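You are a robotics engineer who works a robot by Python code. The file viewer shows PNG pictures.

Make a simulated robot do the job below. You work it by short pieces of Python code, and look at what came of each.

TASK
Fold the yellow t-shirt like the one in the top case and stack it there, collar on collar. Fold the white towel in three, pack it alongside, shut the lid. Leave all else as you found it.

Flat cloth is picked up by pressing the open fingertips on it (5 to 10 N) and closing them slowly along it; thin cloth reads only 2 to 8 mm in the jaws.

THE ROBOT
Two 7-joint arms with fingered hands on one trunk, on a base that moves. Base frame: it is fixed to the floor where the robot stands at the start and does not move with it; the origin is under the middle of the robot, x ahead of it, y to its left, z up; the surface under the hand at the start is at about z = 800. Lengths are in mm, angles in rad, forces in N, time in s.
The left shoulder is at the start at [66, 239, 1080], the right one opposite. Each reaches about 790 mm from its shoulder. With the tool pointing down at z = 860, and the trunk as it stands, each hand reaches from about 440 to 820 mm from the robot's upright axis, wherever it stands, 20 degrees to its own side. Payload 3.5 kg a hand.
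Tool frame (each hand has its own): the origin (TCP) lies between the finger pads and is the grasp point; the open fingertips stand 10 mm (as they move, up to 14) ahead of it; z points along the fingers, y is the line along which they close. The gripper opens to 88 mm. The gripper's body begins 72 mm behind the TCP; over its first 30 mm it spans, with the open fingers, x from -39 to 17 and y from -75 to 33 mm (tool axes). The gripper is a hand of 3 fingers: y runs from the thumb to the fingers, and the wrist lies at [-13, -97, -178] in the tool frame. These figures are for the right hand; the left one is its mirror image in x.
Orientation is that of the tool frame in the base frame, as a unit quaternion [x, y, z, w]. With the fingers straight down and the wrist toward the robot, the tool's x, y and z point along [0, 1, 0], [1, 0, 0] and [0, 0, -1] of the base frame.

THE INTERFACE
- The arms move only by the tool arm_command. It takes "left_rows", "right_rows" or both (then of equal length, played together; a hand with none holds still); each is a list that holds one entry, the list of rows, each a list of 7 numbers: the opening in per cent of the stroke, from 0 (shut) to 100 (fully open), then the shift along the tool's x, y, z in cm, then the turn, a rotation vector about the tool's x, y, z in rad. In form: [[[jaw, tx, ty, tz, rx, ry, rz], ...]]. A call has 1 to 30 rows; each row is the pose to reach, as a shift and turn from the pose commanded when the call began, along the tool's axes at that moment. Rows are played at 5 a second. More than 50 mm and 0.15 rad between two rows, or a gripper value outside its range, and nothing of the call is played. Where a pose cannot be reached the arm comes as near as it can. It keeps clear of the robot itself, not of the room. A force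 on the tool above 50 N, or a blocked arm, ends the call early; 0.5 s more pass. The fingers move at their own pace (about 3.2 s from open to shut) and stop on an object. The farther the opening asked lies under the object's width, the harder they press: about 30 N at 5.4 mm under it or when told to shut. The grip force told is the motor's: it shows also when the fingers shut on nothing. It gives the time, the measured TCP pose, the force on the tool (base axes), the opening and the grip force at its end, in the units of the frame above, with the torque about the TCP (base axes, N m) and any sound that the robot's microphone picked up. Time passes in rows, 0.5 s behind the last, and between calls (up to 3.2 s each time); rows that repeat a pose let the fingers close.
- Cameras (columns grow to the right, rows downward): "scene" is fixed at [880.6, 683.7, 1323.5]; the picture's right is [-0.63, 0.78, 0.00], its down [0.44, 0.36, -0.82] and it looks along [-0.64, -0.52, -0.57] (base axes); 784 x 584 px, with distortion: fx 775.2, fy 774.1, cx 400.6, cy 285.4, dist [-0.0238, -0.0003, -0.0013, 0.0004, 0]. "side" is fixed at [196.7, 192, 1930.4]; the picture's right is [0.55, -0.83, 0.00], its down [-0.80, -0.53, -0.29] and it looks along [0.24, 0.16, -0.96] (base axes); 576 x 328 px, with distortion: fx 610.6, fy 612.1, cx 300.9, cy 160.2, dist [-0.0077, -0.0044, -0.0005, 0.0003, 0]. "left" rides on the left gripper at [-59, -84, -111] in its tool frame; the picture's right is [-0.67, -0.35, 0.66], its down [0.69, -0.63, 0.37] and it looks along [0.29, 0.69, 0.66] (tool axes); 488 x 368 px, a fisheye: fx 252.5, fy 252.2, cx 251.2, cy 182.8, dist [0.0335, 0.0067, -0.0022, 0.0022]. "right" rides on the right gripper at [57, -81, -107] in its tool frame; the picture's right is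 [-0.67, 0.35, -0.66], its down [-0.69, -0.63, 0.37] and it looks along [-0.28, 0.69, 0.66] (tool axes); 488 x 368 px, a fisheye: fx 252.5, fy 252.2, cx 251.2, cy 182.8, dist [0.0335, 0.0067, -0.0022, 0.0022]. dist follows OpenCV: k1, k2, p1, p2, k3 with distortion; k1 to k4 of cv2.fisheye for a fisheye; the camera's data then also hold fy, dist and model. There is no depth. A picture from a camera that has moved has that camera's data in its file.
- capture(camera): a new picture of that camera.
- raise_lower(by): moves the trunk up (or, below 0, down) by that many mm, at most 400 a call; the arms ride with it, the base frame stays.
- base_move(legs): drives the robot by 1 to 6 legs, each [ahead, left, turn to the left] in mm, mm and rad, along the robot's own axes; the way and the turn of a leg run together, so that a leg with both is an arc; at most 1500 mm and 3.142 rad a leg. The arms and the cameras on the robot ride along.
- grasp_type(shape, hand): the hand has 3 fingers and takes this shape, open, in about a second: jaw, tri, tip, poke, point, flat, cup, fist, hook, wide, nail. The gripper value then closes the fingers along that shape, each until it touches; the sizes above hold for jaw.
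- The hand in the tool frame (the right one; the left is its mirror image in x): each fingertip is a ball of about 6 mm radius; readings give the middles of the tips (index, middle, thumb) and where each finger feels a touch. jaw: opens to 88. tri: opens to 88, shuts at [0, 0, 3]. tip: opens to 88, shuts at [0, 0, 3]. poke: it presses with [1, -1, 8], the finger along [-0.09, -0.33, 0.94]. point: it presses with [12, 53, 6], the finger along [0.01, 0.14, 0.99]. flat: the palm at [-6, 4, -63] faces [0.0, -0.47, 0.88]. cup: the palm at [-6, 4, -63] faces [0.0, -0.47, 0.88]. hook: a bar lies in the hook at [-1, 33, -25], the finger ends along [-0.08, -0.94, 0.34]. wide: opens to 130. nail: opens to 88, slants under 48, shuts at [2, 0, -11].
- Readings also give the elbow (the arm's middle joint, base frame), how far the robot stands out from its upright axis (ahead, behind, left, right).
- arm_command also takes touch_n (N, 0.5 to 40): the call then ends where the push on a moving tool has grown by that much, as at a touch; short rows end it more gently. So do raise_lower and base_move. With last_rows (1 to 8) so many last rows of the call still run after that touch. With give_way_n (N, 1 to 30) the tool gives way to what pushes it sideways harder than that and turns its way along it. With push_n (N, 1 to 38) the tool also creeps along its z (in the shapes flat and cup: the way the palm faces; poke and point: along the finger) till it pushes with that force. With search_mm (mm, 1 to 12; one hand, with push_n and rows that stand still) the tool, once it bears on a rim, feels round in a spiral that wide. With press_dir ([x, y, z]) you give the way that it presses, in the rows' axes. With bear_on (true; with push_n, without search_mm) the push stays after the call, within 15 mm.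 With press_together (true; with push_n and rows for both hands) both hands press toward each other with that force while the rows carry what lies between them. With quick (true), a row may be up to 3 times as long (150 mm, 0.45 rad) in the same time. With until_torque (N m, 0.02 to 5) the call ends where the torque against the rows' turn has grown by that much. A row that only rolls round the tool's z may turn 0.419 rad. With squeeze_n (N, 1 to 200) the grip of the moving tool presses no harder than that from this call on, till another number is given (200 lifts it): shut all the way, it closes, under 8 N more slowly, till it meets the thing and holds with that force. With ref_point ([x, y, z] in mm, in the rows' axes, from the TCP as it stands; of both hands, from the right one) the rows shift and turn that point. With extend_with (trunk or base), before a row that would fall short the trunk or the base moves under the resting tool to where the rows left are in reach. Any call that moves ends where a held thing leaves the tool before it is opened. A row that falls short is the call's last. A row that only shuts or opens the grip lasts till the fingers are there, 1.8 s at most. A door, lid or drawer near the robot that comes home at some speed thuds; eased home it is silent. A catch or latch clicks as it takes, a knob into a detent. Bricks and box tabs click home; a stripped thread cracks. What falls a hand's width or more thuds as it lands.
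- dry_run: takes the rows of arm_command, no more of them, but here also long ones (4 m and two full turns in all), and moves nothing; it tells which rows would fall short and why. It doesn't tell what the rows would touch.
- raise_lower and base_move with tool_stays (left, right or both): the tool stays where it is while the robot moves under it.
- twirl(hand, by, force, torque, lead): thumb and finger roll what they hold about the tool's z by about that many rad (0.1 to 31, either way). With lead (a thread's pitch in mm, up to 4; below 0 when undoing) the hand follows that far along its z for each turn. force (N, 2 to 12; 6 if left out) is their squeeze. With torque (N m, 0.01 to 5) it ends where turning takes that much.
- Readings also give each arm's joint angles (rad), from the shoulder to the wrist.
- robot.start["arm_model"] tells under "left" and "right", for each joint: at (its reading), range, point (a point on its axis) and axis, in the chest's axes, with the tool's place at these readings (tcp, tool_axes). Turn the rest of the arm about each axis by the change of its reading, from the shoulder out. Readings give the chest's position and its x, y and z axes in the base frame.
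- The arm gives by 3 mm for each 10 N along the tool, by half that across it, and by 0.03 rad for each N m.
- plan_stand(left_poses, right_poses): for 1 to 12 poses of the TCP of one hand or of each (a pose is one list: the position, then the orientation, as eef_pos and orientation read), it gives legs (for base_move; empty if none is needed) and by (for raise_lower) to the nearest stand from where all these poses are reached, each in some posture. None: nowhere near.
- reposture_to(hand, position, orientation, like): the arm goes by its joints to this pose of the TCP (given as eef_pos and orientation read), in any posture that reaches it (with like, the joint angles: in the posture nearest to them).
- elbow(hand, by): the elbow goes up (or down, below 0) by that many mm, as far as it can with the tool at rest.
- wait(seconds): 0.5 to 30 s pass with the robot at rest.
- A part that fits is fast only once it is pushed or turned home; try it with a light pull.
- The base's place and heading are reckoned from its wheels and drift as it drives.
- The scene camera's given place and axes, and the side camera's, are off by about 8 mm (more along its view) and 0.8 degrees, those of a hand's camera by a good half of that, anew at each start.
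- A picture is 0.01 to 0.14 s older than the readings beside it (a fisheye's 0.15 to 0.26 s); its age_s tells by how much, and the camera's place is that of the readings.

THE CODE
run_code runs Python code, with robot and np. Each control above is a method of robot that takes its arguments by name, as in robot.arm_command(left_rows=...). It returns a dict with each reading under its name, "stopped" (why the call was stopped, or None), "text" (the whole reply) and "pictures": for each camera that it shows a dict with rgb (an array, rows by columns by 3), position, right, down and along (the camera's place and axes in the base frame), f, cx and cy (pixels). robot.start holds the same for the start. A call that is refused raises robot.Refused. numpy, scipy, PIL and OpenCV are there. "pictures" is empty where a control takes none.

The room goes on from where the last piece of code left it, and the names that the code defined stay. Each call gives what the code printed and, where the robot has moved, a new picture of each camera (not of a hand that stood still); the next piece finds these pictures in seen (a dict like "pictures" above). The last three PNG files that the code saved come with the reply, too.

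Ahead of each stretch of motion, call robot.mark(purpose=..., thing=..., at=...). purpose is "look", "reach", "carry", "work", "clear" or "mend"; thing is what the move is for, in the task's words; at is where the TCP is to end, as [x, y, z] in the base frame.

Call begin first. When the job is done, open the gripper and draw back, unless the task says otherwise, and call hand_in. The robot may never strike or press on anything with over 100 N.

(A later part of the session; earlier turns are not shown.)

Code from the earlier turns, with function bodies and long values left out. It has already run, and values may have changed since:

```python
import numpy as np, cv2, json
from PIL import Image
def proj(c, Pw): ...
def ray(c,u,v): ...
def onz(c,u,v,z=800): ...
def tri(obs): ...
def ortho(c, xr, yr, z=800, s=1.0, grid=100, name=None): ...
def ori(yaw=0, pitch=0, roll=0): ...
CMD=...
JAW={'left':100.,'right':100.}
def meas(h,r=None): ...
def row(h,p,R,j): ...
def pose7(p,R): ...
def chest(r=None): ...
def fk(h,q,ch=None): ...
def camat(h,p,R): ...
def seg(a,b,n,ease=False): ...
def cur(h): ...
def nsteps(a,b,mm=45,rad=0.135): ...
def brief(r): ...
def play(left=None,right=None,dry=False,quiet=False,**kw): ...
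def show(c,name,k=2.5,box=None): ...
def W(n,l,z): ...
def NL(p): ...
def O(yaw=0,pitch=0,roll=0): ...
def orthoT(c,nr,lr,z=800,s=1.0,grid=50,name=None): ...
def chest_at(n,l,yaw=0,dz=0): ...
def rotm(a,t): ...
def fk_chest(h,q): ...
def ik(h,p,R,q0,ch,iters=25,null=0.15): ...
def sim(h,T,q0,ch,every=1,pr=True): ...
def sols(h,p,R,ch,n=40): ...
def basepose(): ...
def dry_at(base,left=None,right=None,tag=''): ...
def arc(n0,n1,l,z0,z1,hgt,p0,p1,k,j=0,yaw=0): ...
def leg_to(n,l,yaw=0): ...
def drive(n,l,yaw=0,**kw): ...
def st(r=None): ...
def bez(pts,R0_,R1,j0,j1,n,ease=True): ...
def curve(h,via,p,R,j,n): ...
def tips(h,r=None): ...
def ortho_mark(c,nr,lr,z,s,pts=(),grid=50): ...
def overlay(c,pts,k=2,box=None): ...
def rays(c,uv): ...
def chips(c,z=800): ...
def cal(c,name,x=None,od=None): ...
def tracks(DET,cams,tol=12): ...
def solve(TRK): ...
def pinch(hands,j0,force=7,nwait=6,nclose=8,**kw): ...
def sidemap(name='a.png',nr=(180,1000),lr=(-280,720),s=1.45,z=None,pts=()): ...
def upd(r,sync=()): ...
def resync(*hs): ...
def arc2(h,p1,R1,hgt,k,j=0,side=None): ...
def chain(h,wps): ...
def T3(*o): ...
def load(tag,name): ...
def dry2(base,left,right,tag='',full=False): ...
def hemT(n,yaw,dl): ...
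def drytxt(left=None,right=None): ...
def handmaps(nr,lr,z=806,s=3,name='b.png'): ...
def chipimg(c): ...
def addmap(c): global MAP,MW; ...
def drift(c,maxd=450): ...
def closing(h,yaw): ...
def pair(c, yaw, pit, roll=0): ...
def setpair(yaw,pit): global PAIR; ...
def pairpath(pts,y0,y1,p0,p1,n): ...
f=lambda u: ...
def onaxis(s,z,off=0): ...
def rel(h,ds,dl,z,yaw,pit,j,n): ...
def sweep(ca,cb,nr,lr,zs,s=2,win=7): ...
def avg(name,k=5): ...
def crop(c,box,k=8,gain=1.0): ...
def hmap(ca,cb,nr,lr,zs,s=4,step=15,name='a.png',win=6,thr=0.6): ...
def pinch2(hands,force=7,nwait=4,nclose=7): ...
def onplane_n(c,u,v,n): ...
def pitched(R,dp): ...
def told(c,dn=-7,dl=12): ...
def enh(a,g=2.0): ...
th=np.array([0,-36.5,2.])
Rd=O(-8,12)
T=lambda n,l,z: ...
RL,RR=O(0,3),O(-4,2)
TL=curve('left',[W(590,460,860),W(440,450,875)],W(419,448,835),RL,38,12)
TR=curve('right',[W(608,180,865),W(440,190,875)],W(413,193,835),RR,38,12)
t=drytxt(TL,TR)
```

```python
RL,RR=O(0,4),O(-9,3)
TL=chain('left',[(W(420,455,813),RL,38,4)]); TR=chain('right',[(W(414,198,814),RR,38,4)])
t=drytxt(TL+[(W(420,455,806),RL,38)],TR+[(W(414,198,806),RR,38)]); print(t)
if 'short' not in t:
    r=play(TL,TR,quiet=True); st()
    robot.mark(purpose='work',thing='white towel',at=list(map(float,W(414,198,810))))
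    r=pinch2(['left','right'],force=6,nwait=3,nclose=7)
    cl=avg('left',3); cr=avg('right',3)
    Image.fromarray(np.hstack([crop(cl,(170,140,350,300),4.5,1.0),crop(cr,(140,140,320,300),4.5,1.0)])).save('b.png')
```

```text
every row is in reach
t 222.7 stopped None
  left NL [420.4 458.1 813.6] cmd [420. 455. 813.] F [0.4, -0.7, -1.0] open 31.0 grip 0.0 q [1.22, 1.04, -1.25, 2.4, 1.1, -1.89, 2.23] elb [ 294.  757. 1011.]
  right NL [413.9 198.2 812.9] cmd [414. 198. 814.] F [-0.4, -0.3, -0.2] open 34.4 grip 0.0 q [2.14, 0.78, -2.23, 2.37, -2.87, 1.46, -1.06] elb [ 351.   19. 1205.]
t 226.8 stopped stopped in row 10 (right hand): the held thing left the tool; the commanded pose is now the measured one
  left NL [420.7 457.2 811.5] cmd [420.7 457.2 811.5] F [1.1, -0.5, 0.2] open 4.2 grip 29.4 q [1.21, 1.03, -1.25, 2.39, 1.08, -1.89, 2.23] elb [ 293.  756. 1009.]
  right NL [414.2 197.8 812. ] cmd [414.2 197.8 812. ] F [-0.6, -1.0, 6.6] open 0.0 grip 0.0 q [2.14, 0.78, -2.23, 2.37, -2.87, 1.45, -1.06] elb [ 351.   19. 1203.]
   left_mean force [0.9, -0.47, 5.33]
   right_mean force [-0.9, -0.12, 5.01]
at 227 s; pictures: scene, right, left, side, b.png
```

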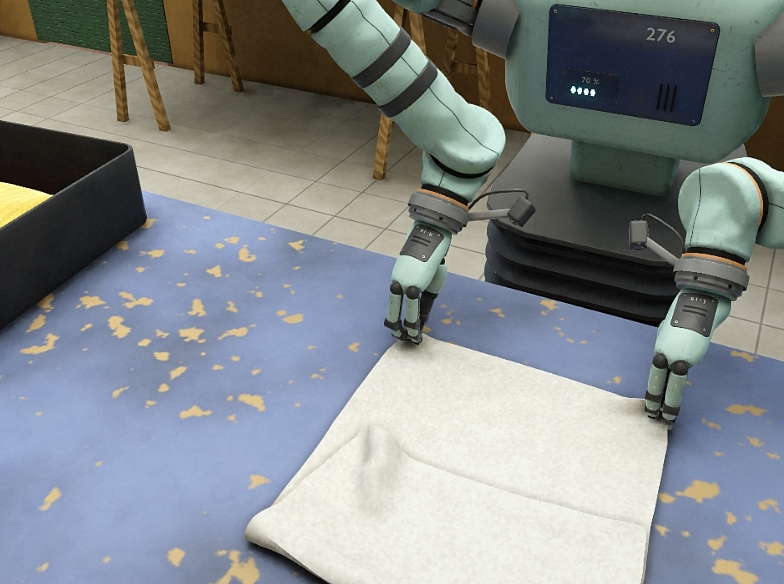

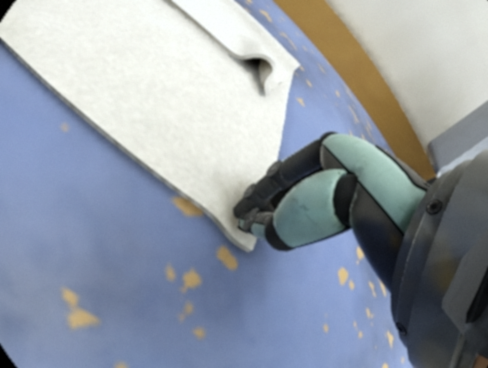

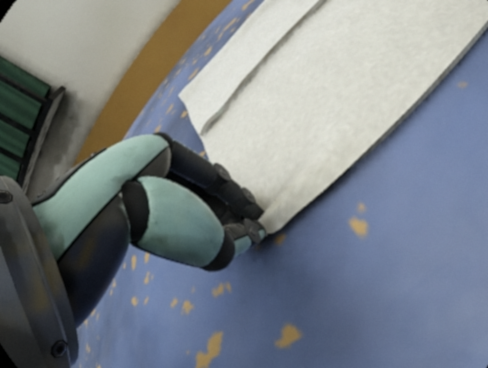

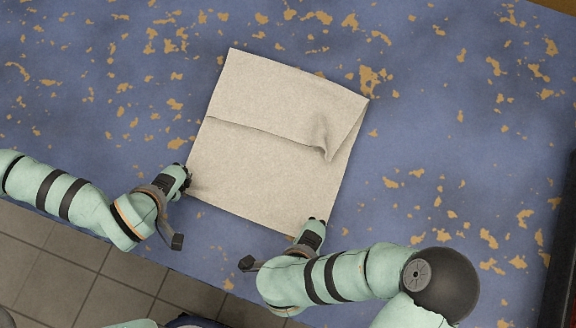

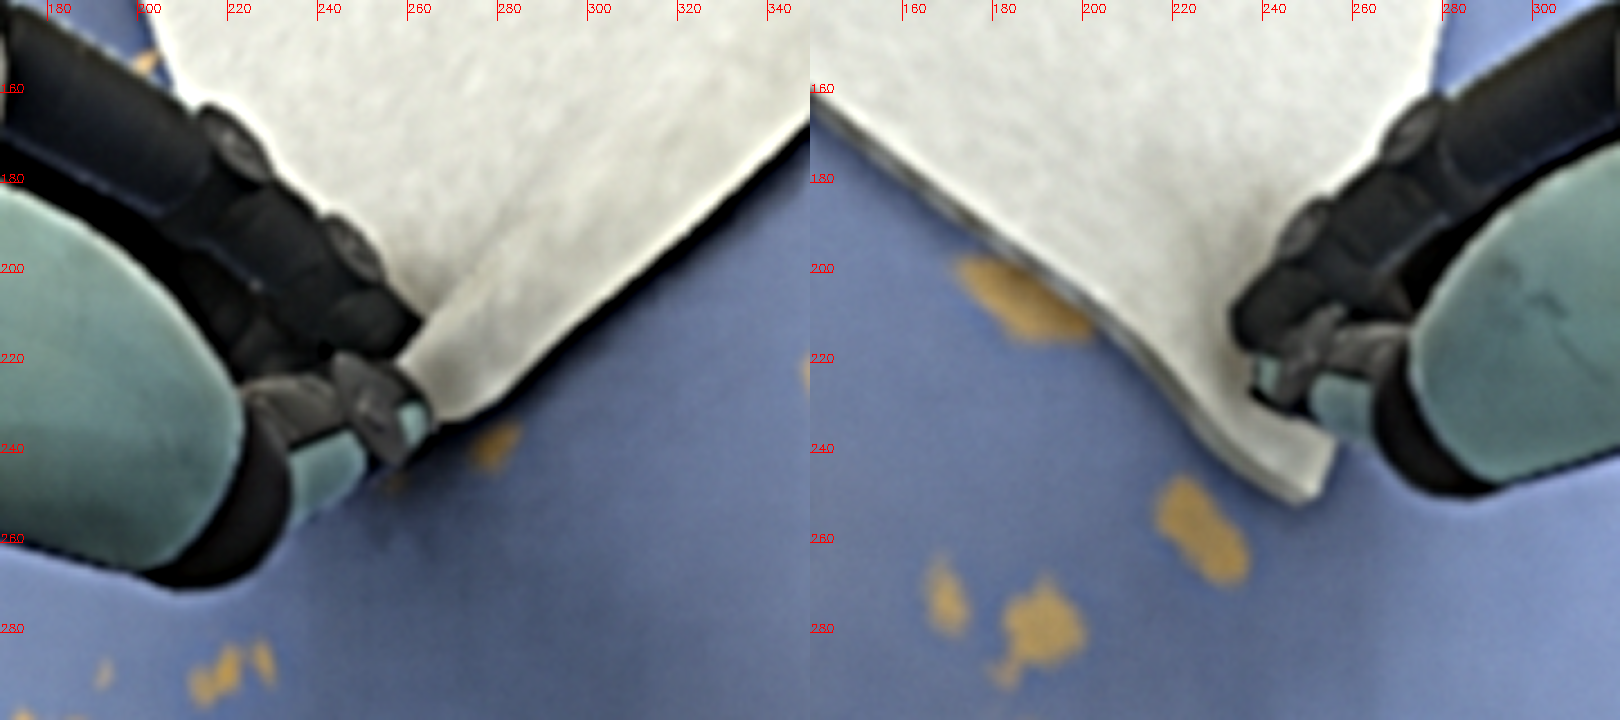

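```python
for h in('right','left'): print(h,[np.round(j['range'],2).tolist() for j in robot.start['arm_model'][h]['joints']] if 'joints' in robot.start['arm_model'][h] else robot.start['arm_model'][h])
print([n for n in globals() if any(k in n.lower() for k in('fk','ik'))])
for yaw,pit,roll in[(-9,7,0),(-9,10,0),(-20,7,0),(-30,7,0),(-30,10,0),(-40,8,0),(-9,7,10),(-9,7,-10),(-20,7,10),(-20,7,-10)]:
    R=O(yaw,pit,roll); print(yaw,pit,roll,drytxt(None,[(W(412,200,830),R,38),(W(408,200,808),R,38)]))
```

```text
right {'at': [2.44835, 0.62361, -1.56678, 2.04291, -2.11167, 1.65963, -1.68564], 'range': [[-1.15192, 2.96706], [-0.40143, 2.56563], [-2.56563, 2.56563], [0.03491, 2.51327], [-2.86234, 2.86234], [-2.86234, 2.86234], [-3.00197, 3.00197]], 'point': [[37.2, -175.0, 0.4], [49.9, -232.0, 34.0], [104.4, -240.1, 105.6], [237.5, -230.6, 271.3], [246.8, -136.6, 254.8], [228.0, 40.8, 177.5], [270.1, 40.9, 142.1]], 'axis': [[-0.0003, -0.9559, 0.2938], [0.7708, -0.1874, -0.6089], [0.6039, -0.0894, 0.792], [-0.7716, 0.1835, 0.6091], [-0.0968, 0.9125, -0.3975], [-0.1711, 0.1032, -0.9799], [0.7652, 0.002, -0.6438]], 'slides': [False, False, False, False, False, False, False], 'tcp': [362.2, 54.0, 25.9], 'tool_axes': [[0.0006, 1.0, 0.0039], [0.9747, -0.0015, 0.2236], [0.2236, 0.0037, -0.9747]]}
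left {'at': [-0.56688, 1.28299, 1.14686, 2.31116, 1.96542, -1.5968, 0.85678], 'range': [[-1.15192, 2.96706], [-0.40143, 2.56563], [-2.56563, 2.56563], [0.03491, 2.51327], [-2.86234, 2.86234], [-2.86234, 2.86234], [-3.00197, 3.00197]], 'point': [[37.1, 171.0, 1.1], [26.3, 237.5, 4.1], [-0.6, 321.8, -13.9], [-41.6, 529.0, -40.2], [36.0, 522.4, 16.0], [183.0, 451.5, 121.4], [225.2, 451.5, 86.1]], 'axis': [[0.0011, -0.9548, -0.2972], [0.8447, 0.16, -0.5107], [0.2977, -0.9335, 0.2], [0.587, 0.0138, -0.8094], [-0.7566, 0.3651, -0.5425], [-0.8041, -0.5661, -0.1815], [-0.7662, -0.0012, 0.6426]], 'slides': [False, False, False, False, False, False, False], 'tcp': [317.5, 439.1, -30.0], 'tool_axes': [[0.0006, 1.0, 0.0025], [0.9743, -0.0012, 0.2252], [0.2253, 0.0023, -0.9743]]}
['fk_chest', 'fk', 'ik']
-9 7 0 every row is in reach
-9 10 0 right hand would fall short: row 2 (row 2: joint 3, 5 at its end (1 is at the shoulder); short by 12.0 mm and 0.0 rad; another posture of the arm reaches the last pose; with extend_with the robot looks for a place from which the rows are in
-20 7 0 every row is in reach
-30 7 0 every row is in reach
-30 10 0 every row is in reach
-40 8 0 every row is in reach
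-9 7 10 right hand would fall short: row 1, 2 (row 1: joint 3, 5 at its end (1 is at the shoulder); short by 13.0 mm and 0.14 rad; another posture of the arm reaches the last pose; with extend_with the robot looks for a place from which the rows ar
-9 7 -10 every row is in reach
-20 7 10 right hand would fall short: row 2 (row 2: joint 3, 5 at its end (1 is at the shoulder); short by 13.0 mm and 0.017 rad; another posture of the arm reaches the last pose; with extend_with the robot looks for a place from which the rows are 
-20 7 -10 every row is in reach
at 227 s; pictures: scene, side
```

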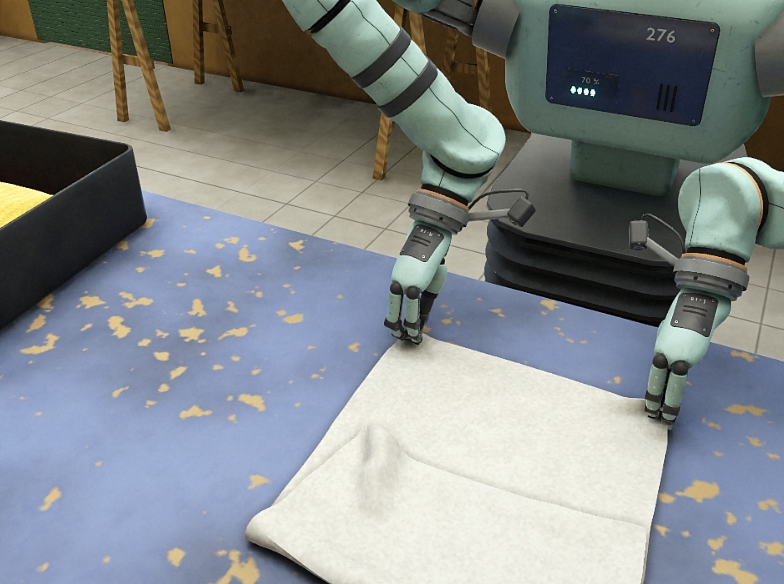

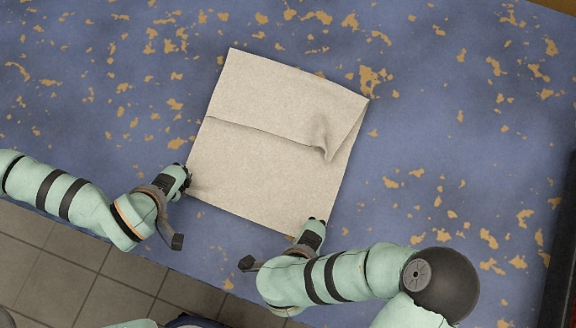

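```python
for uv in[(248,251),(236,245),(222,228),(210,213),(190,198),(255,237),(278,150)]: print(uv,NL(onz(cr,*uv,z=803)).round(0))
print([NL(p).round(0) for p in tips('right')])
```

```text
(248, 251) [401. 184. 803.]
(236, 245) [400. 194. 803.]
(222, 228) [405. 208. 803.]
(210, 213) [409. 219. 803.]
(190, 198) [410. 235. 803.]
(255, 237) [414. 181. 803.]
(278, 150) [514. 177. 803.]
[array([420., 202., 810.]), array([417., 188., 809.]), array([414., 197., 810.])]
at 227 s; pictures: none, as the robot has not moved
```

```python
RR=O(-25,8)
JAW['right']=0; JAW['left']=0
TR=chain('right',[(CMD['right'][0]+np.array([0,0,10]),CMD['right'][1],0,1)])
TR+=bez([TR[-1][0],W(410,205,834),W(406,210,828)],TR[-1][1],RR,0,38,6)+[(W(406,210,821),RR,38),(W(406,210,814.5),RR,38)]
t=drytxt(None,TR+[(W(407,210,806),RR,38)]); print(t)
if 'short' not in t:
    robot.mark(purpose='mend',thing='white towel',at=list(map(float,W(406,210,811))))
    r=play(None,TR,quiet=True); st(); print([NL(p).round(1) for p in tips('right')])
    cr=avg('right',3); Image.fromarray(ortho_mark(cr,(360,480),(150,280),803,6,tips('right'))).save('a.png')
```

```text
every row is in reach
t 228.9 stopped None
  left NL [420.9 457.4 811.8] cmd [420.7 457.2 811.5] F [1.7, -1.0, 1.5] open 1.6 grip 29.9 q [1.21, 1.03, -1.25, 2.39, 1.09, -1.89, 2.23] elb [ 293.  756. 1009.]
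  right NL [405.5 210.7 813.5] cmd [406.  210.  814.5] F [-2.4, -1.7, 3.9] open 31.0 grip 0.1 q [2.14, 0.59, -2.16, 2.32, -2.74, 1.73, -0.91] elb [ 363.   77. 1196.]
   right_touch [None, None, [2.2, -26.1, 10.7]]
[array([430.1, 205.5, 813.1]), array([422. , 192. , 813.2]), array([385.1, 219.8, 807.2])]
at 229 s; pictures: scene, right, side, a.png
```

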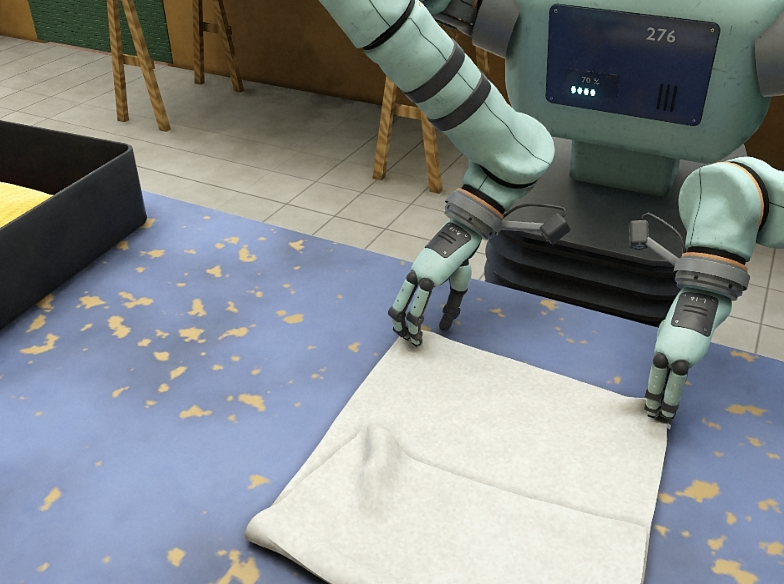

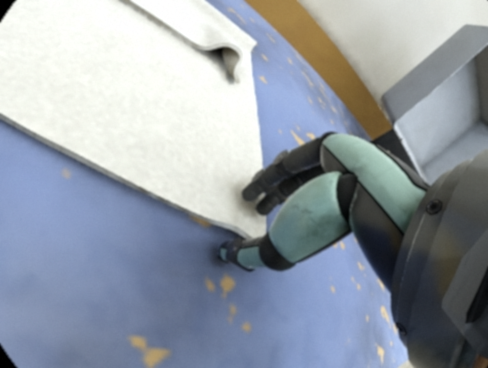

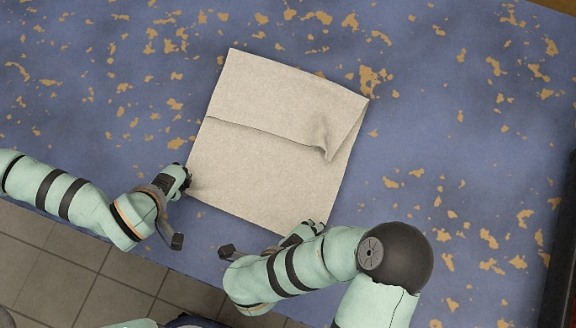

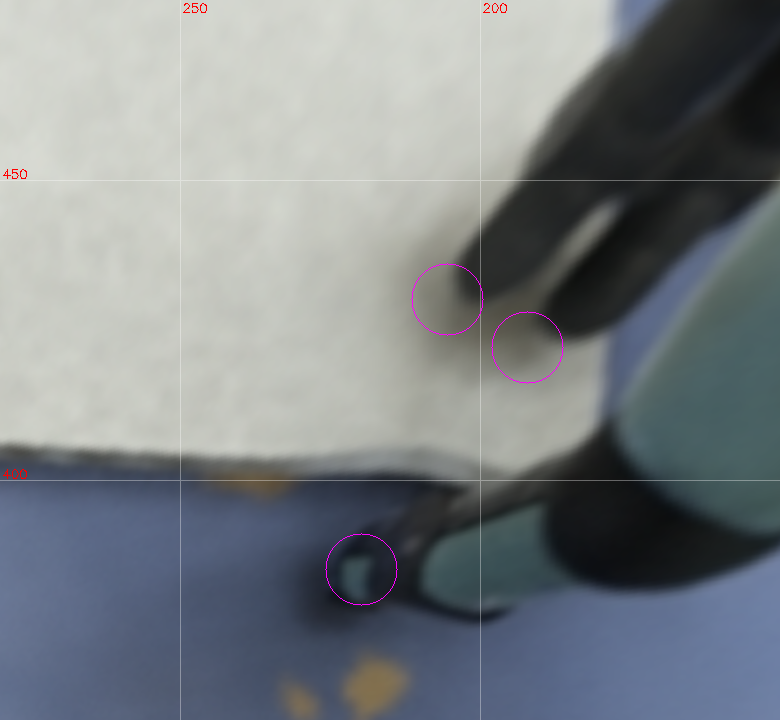

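```python
TR=chain('right',[(W(406,210,812.3),RR,34,2),(W(407,209.5,810),RR,0,7),(W(407,209.5,810),RR,0,2)])
r=play(None,TR,quiet=True); st(); print([NL(p).round(1) for p in tips('right')])
cr=avg('right',3); Image.fromarray(crop(cr,(140,140,320,300),5,1.0)).save('b.png')
```

```text
t 231.9 stopped None
  left NL [420.6 457.  811.7] cmd [420.7 457.2 811.5] F [1.1, -2.0, 1.7] open 1.6 grip 30.2 q [1.21, 1.03, -1.25, 2.39, 1.08, -1.88, 2.23] elb [ 293.  756. 1009.]
  right NL [407.2 210.8 810.6] cmd [407.  209.5 810. ] F [-2.3, -1.8, 9.6] open 1.6 grip 29.1 q [2.14, 0.58, -2.17, 2.31, -2.76, 1.73, -0.9] elb [ 364.   78. 1193.]
   left_mean force [0.93, -1.74, 1.72]
   right_mean force [-1.6, -1.97, 9.28]
[array([417. , 212.7, 808.1]), array([403.8, 203. , 811.1]), array([408.6, 210.8, 813.7])]
at 232 s; pictures: scene, right, side, b.png
```

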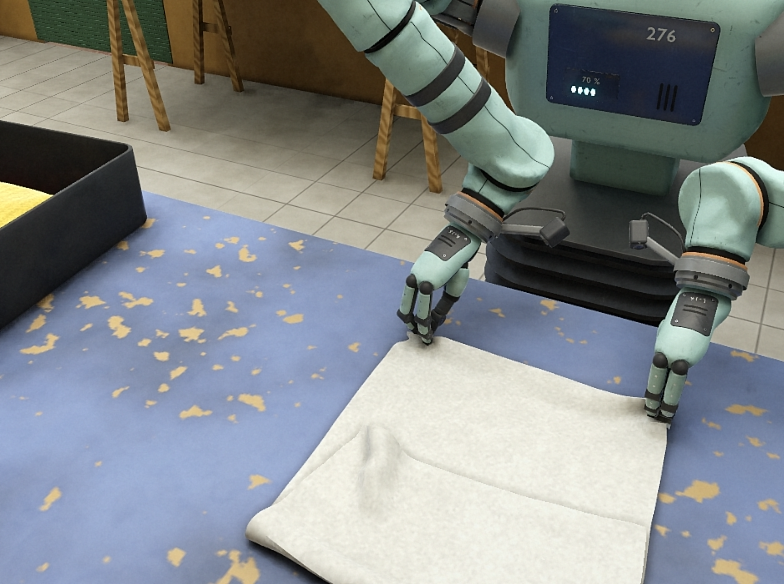

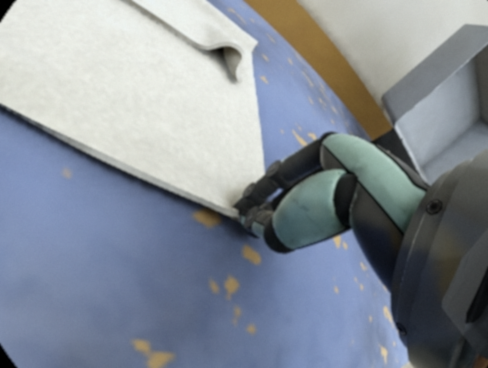

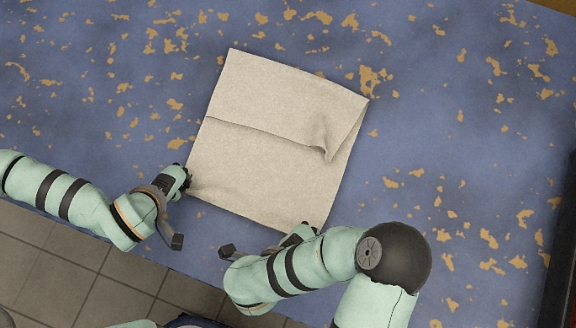

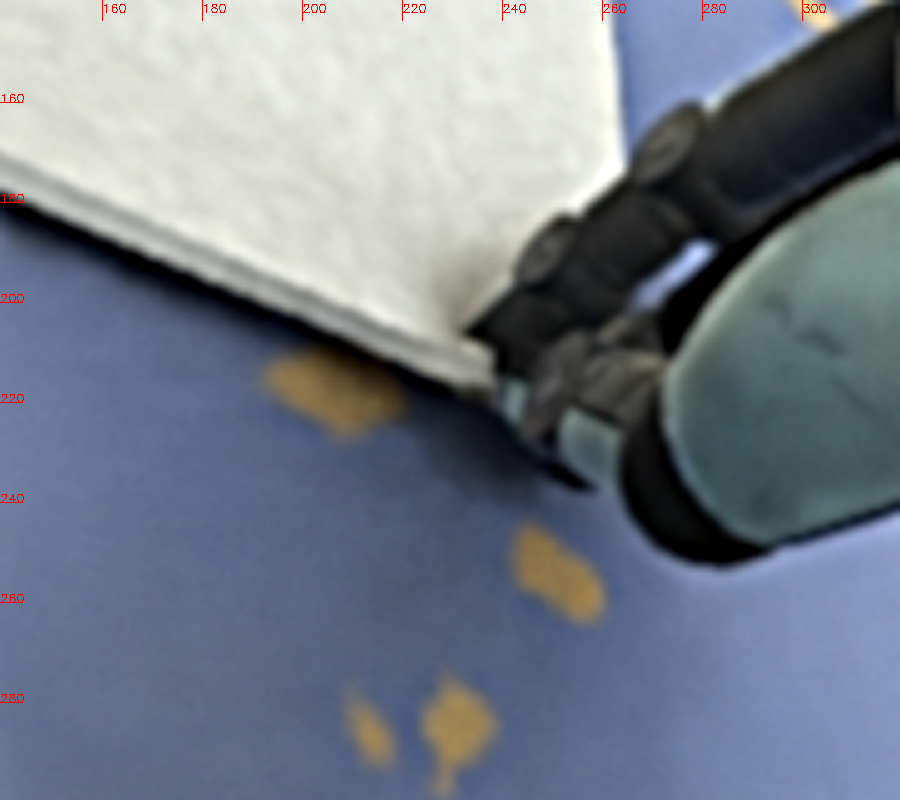

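```python
TL=curve('left',[],W(426,457,842),O(0,4),0,4); TR=curve('right',[],W(413,211,842),O(-21,6),0,4)
robot.mark(purpose='work',thing='white towel',at=list(map(float,TR[-1][0])))
r=play(TL,TR,quiet=True); st(); print([NL(p).round(1) for p in tips('right')])
cl=avg('left',3); cr=avg('right',3); sc=avg('scene',3)
Image.fromarray(np.hstack([crop(cl,(170,140,350,300),4.5,1.0),crop(cr,(140,140,320,300),4.5,1.0)])).save('b.png')
show(sc,'a.png',4,(360,270,720,470))
```

```text
t 232.9 stopped stopped in row 4 (right hand): the held thing left the tool; the commanded pose is now the measured one
  left NL [425.3 456.9 837.3] cmd [425.3 456.9 837.3] F [0.4, 0.7, -1.4] open 1.4 grip 30.0 q [1.26, 1.05, -1.21, 2.41, 1.2, -1.92, 2.24] elb [ 299.  756. 1026.]
  right NL [411.9 211.4 834.5] cmd [411.9 211.4 834.5] F [-1.8, -0.9, -1.9] open 0.0 grip 29.7 q [2.2, 0.67, -2.14, 2.34, -2.7, 1.66, -0.98] elb [ 354.   58. 1215.]
[array([412.8, 216.1, 832.2]), array([408.5, 203.7, 835.5]), array([415.4, 210.6, 835.7])]
at 233 s; pictures: scene, right, left, side, b.png, a.png
```

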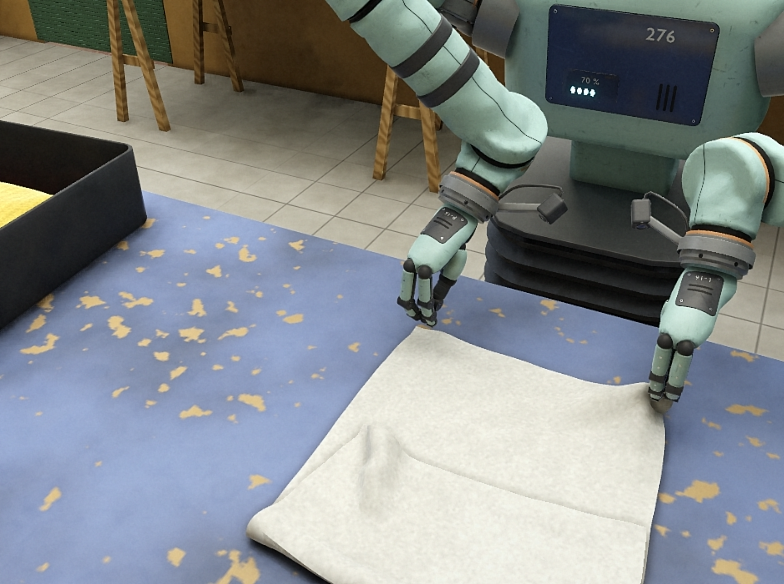

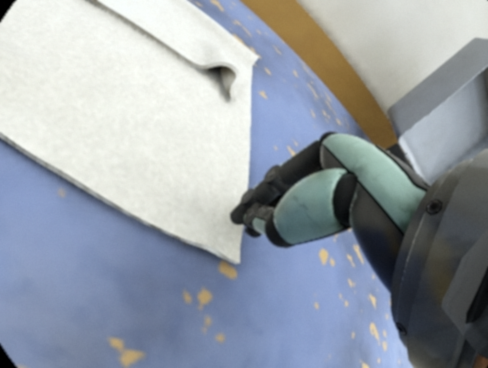

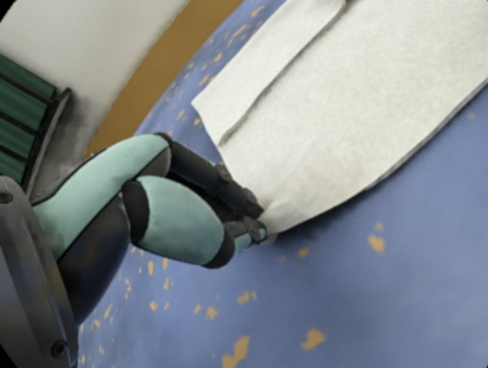

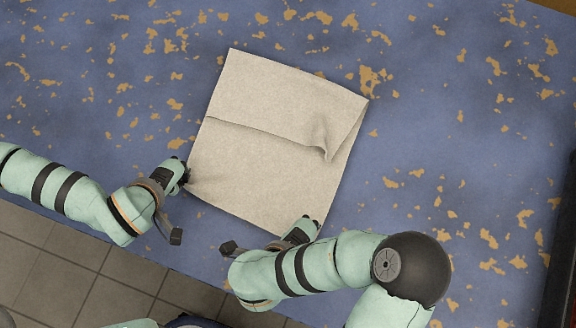

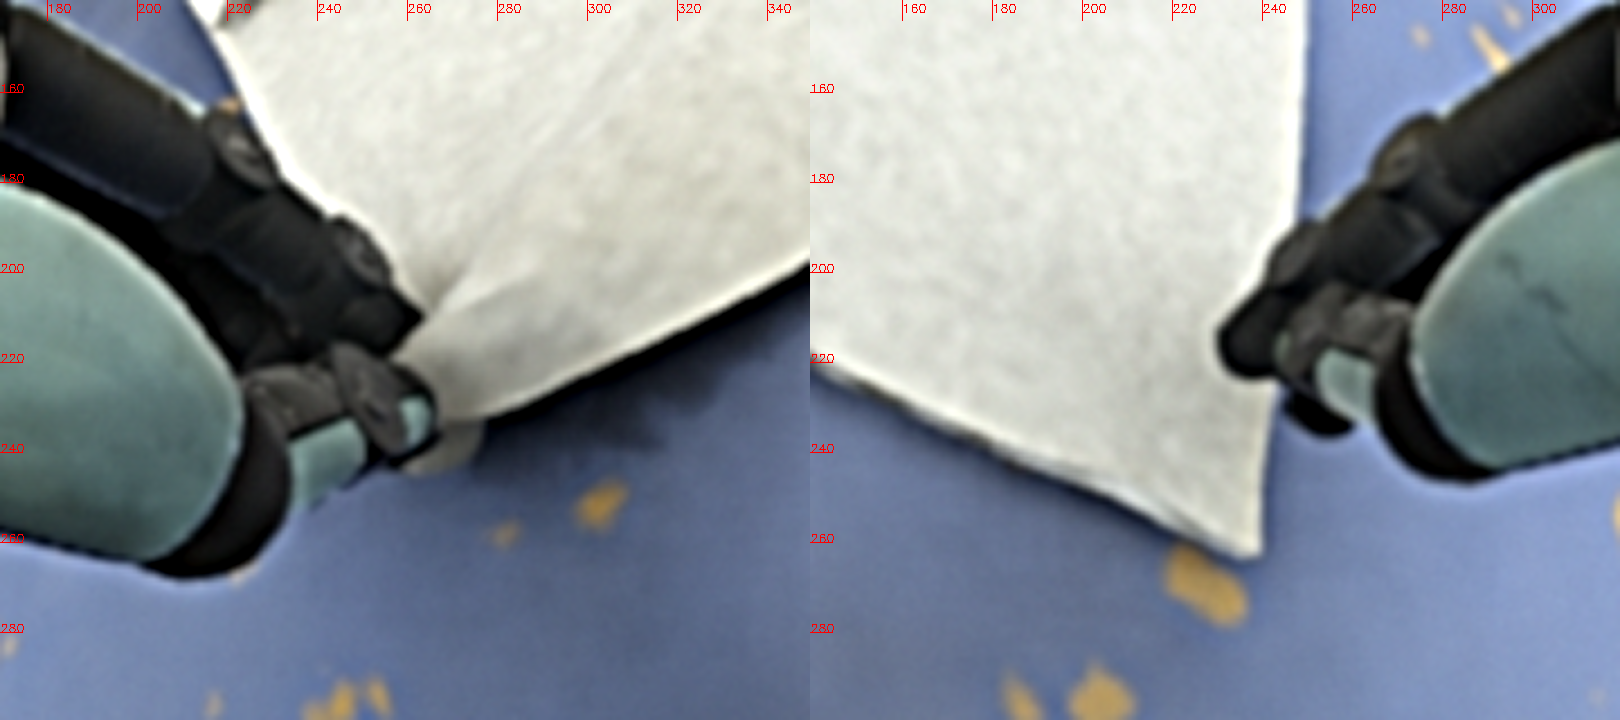

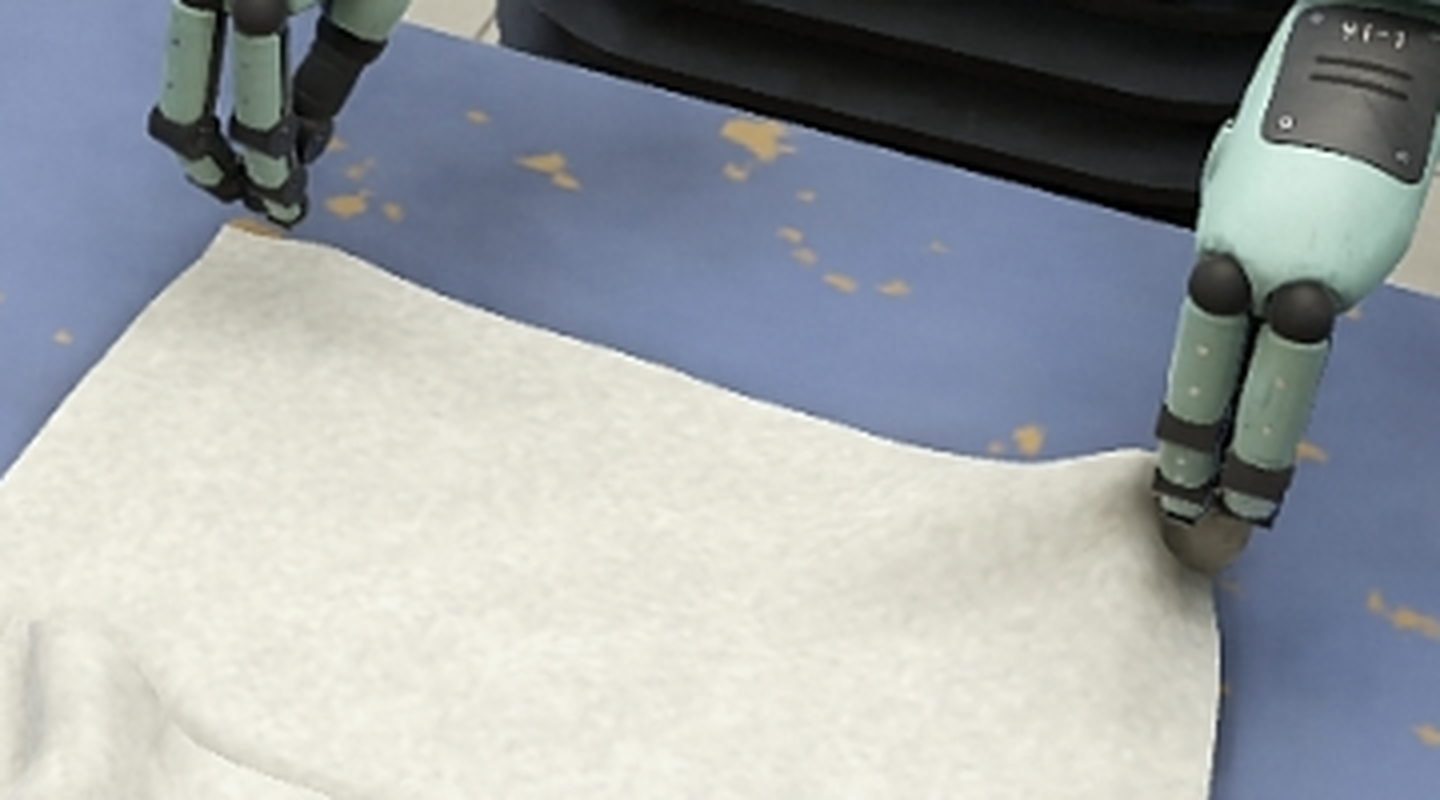

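```python
for uv in[(239,263),(220,255),(200,246),(170,233),(243,225),(248,160)]: print(uv,NL(onz(cr,*uv,z=803)).round(0))
Image.fromarray(ortho_mark(cr,(360,480),(150,280),803,6,tips('right'))).save('a.png')
```

```text
(239, 263) [396. 189. 803.]
(220, 255) [398. 207. 803.]
(200, 246) [399. 224. 803.]
(170, 233) [400. 247. 803.]
(243, 225) [429. 186. 803.]
(248, 160) [502. 183. 803.]
at 233 s; pictures: a.png
```

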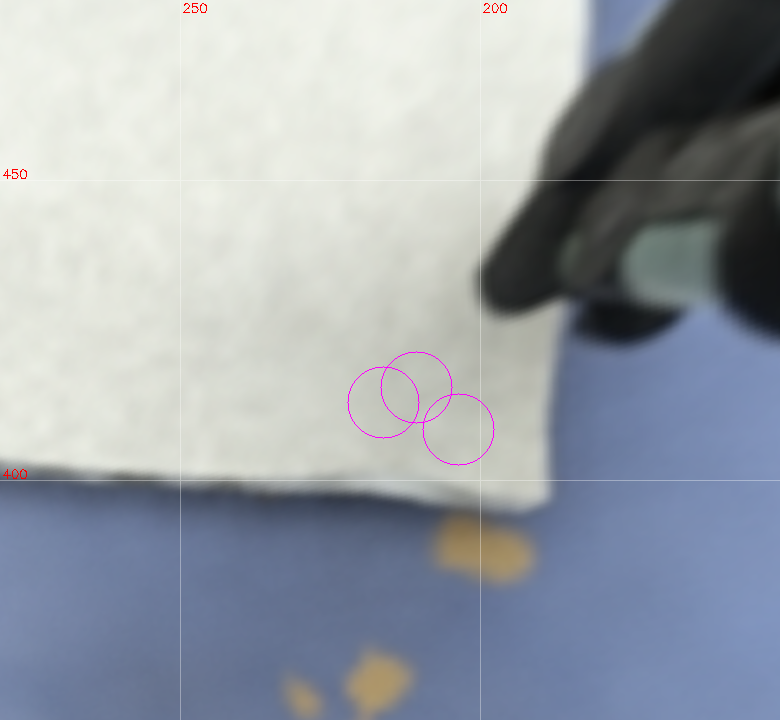

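```python
RR=O(-15,4.3); JAW['right']=0; JAW['left']=0
TR=bez([CMD['right'][0],W(410,213,832),W(410,213,824)],CMD['right'][1],RR,0,50,8)+[(W(410,213,818),RR,50),(W(410,213,813),RR,50)]
t=drytxt(None,TR+[(W(410,213,805),RR,50)]); print(t)
if 'short' not in t:
    robot.mark(purpose='mend',thing='white towel',at=list(map(float,W(410,213,811))))
    r=play(None,TR,quiet=True); st(); print([NL(p).round(1) for p in tips('right')])
    r=pinch2(['right'],force=7,nwait=2,nclose=10); print([NL(p).round(1) for p in tips('right')])
    cr=avg('right',3); Image.fromarray(crop(cr,(140,140,320,300),5,1.0)).save('b.png')
```

```text
every row is in reach
t 235.4 stopped None
  left NL [425.7 457.3 837.2] cmd [425.3 456.9 837.3] F [0.4, 0.8, -1.7] open 1.4 grip 29.5 q [1.26, 1.05, -1.21, 2.41, 1.2, -1.92, 2.24] elb [ 299.  756. 1026.]
  right NL [410.  213.6 812.9] cmd [410. 213. 813.] F [-1.1, -1.6, -0.6] open 42.8 grip 0.0 q [2.15, 0.68, -2.18, 2.34, -2.8, 1.57, -1.0] elb [ 359.   50. 1201.]
[array([438.8, 209.9, 811.3]), array([434.7, 196.9, 812.4]), array([382.8, 221. , 808.4])]
t 240.9 stopped None
  left NL [425.3 457.1 837.4] cmd [425.3 456.9 837.3] F [0.5, 1.7, -1.6] open 1.4 grip 29.8 q [1.26, 1.05, -1.21, 2.41, 1.2, -1.92, 2.24] elb [ 299.  756. 1026.]
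  right NL [410.8 212.6 810.3] cmd [410.8 212.6 810.3] F [0.5, -0.8, 7.7] open 6.8 grip 29.9 q [2.14, 0.67, -2.18, 2.34, -2.81, 1.57, -0.99] elb [ 360.   51. 1199.]
   left_mean force [0.41, 1.39, -1.7]
   right_mean force [-0.14, -1.51, 6.54]
[array([417. , 216.4, 809.1]), array([418.9, 199.8, 809.2]), array([408.5, 213.1, 809.2])]
at 241 s; pictures: scene, right, side, b.png
```

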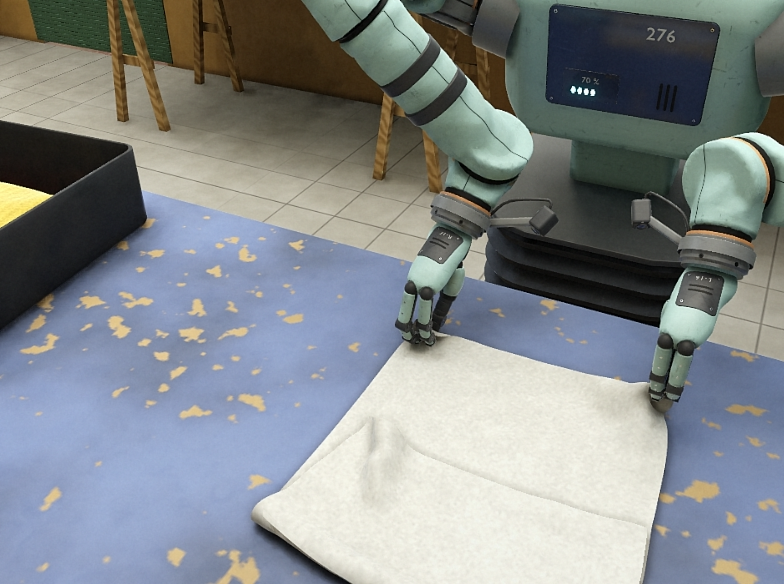

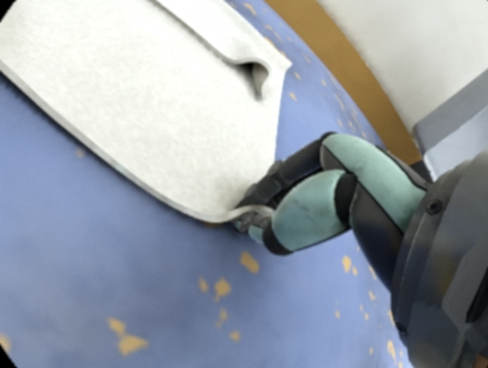

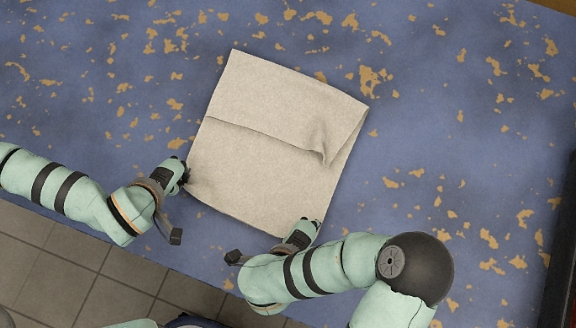

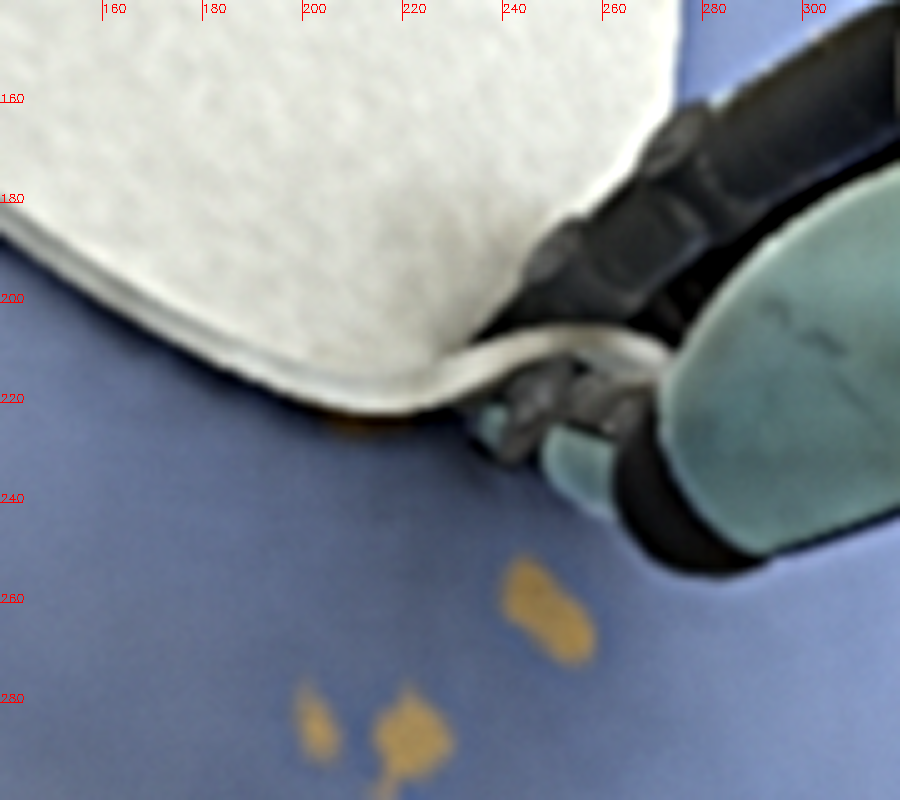

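```python
cs=avg('side',5); Image.fromarray(enh(ortho_mark(cs,(360,780),(130,540),806,2.4,()),1.0)).save('a.png')
cl=avg('left',2); print(drift(cl,700),drift(cr,700))
```

```text
{'score': 0.75, 'true_minus_told_n': np.float64(-16.0), 'l': np.float64(10.0), 'npx': 16980} {'score': 0.55, 'true_minus_told_n': np.float64(-2.0), 'l': np.float64(8.0), 'npx': 35359}
at 241 s; pictures: a.png
```

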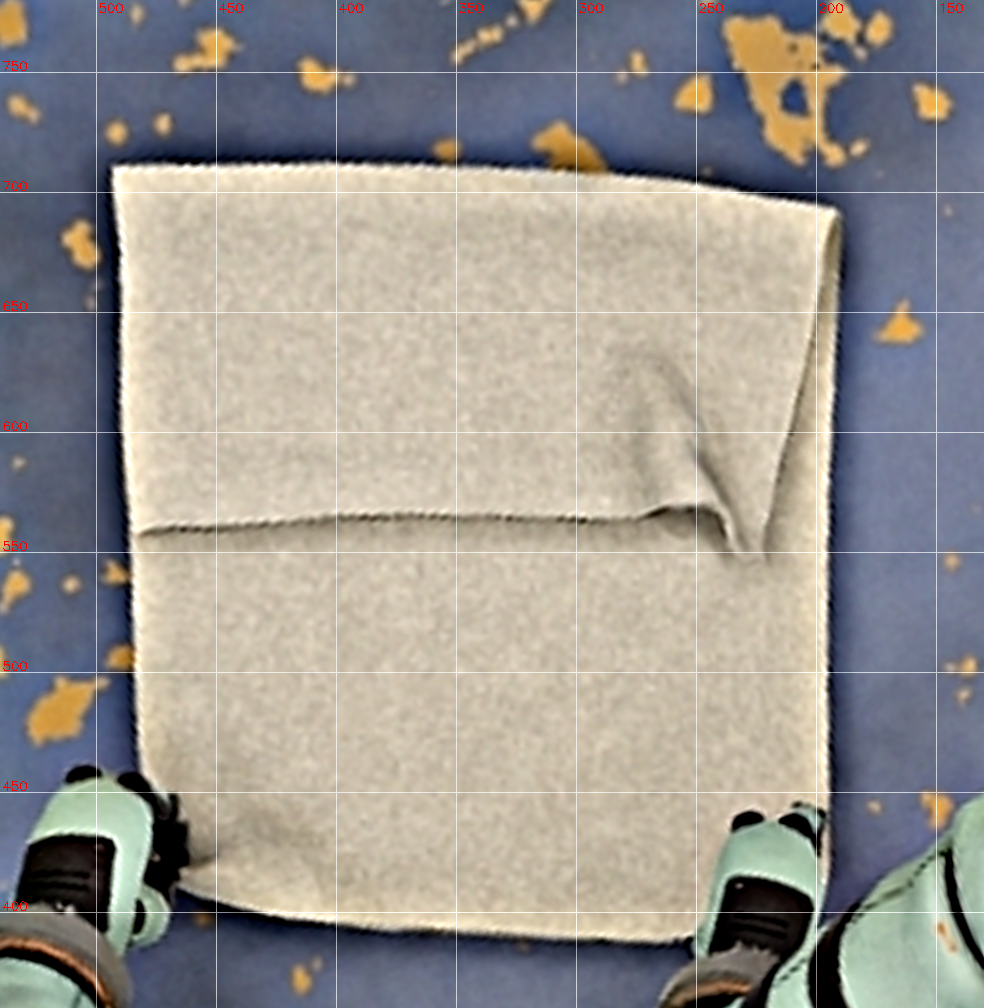

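```python
JAW['right']=0; JAW['left']=0
TL=bez([CMD['left'][0],W(450,457,945),W(640,457,975),W(688,457,880),W(687,457,829)],CMD['left'][1],O(-3,9),0,0,22)
TR=bez([CMD['right'][0],W(425,212,925),W(615,211,965),W(657,211,875),W(656,211,832)],CMD['right'][1],O(-12,9),0,0,22)
t=drytxt(TL,TR); print(t)
print([round(float(np.linalg.norm(a[0]-b[0]))) for a,b in zip(TL,TR)])
print([round(float(np.hypot(NL(a[0])[0]-573,a[0][2]-805))) for a in TL]); print([round(float(np.hypot(NL(a[0])[0]-548,a[0][2]-805))) for a in TR])
if 'short' not in t:
    robot.mark(purpose='work',thing='white towel',at=list(map(float,TR[-1][0])))
    r=play(TL,TR,quiet=True); st()
    cs=avg('side',4); Image.fromarray(enh(ortho_mark(cs,(460,800),(130,540),810,2.4,()),1.0)).save('a.png')
    cl,cr=handmaps((520,800),(150,540),z=812,s=2.4)
    sc=avg('scene',3); show(sc,'c.png',3,(200,330,784,584))
```

```text
every row is in reach
[246, 247, 247, 247, 247, 247, 247, 248, 248, 248, 248, 248, 248, 248, 248, 248, 248, 248, 248, 248, 248, 248]
[151, 150, 149, 147, 144, 140, 136, 132, 129, 126, 124, 123, 123, 123, 123, 124, 123, 123, 122, 120, 118, 116]
[136, 135, 133, 131, 128, 124, 120, 117, 113, 111, 110, 110, 111, 113, 115, 116, 117, 117, 116, 115, 113, 111]
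t 245.8 stopped None
  left NL [687.4 456.7 829.2] cmd [687. 457. 829.] F [0.0, 0.9, -1.5] open 1.2 grip 30.4 q [1.36, 0.72, -1.05, 1.32, 0.99, -1.2, 1.29] elb [ 347.  668. 1006.]
  right NL [656.1 212.  827.3] cmd [656. 211. 832.] F [0.0, -1.1, -0.3] open 4.0 grip 29.6 q [1.98, 0.65, -2.07, 1.43, -2.43, 1.01, -1.57] elb [ 371.   47. 1154.]
at 246 s; pictures: scene, right, left, side, a.png, b.png, c.png
```

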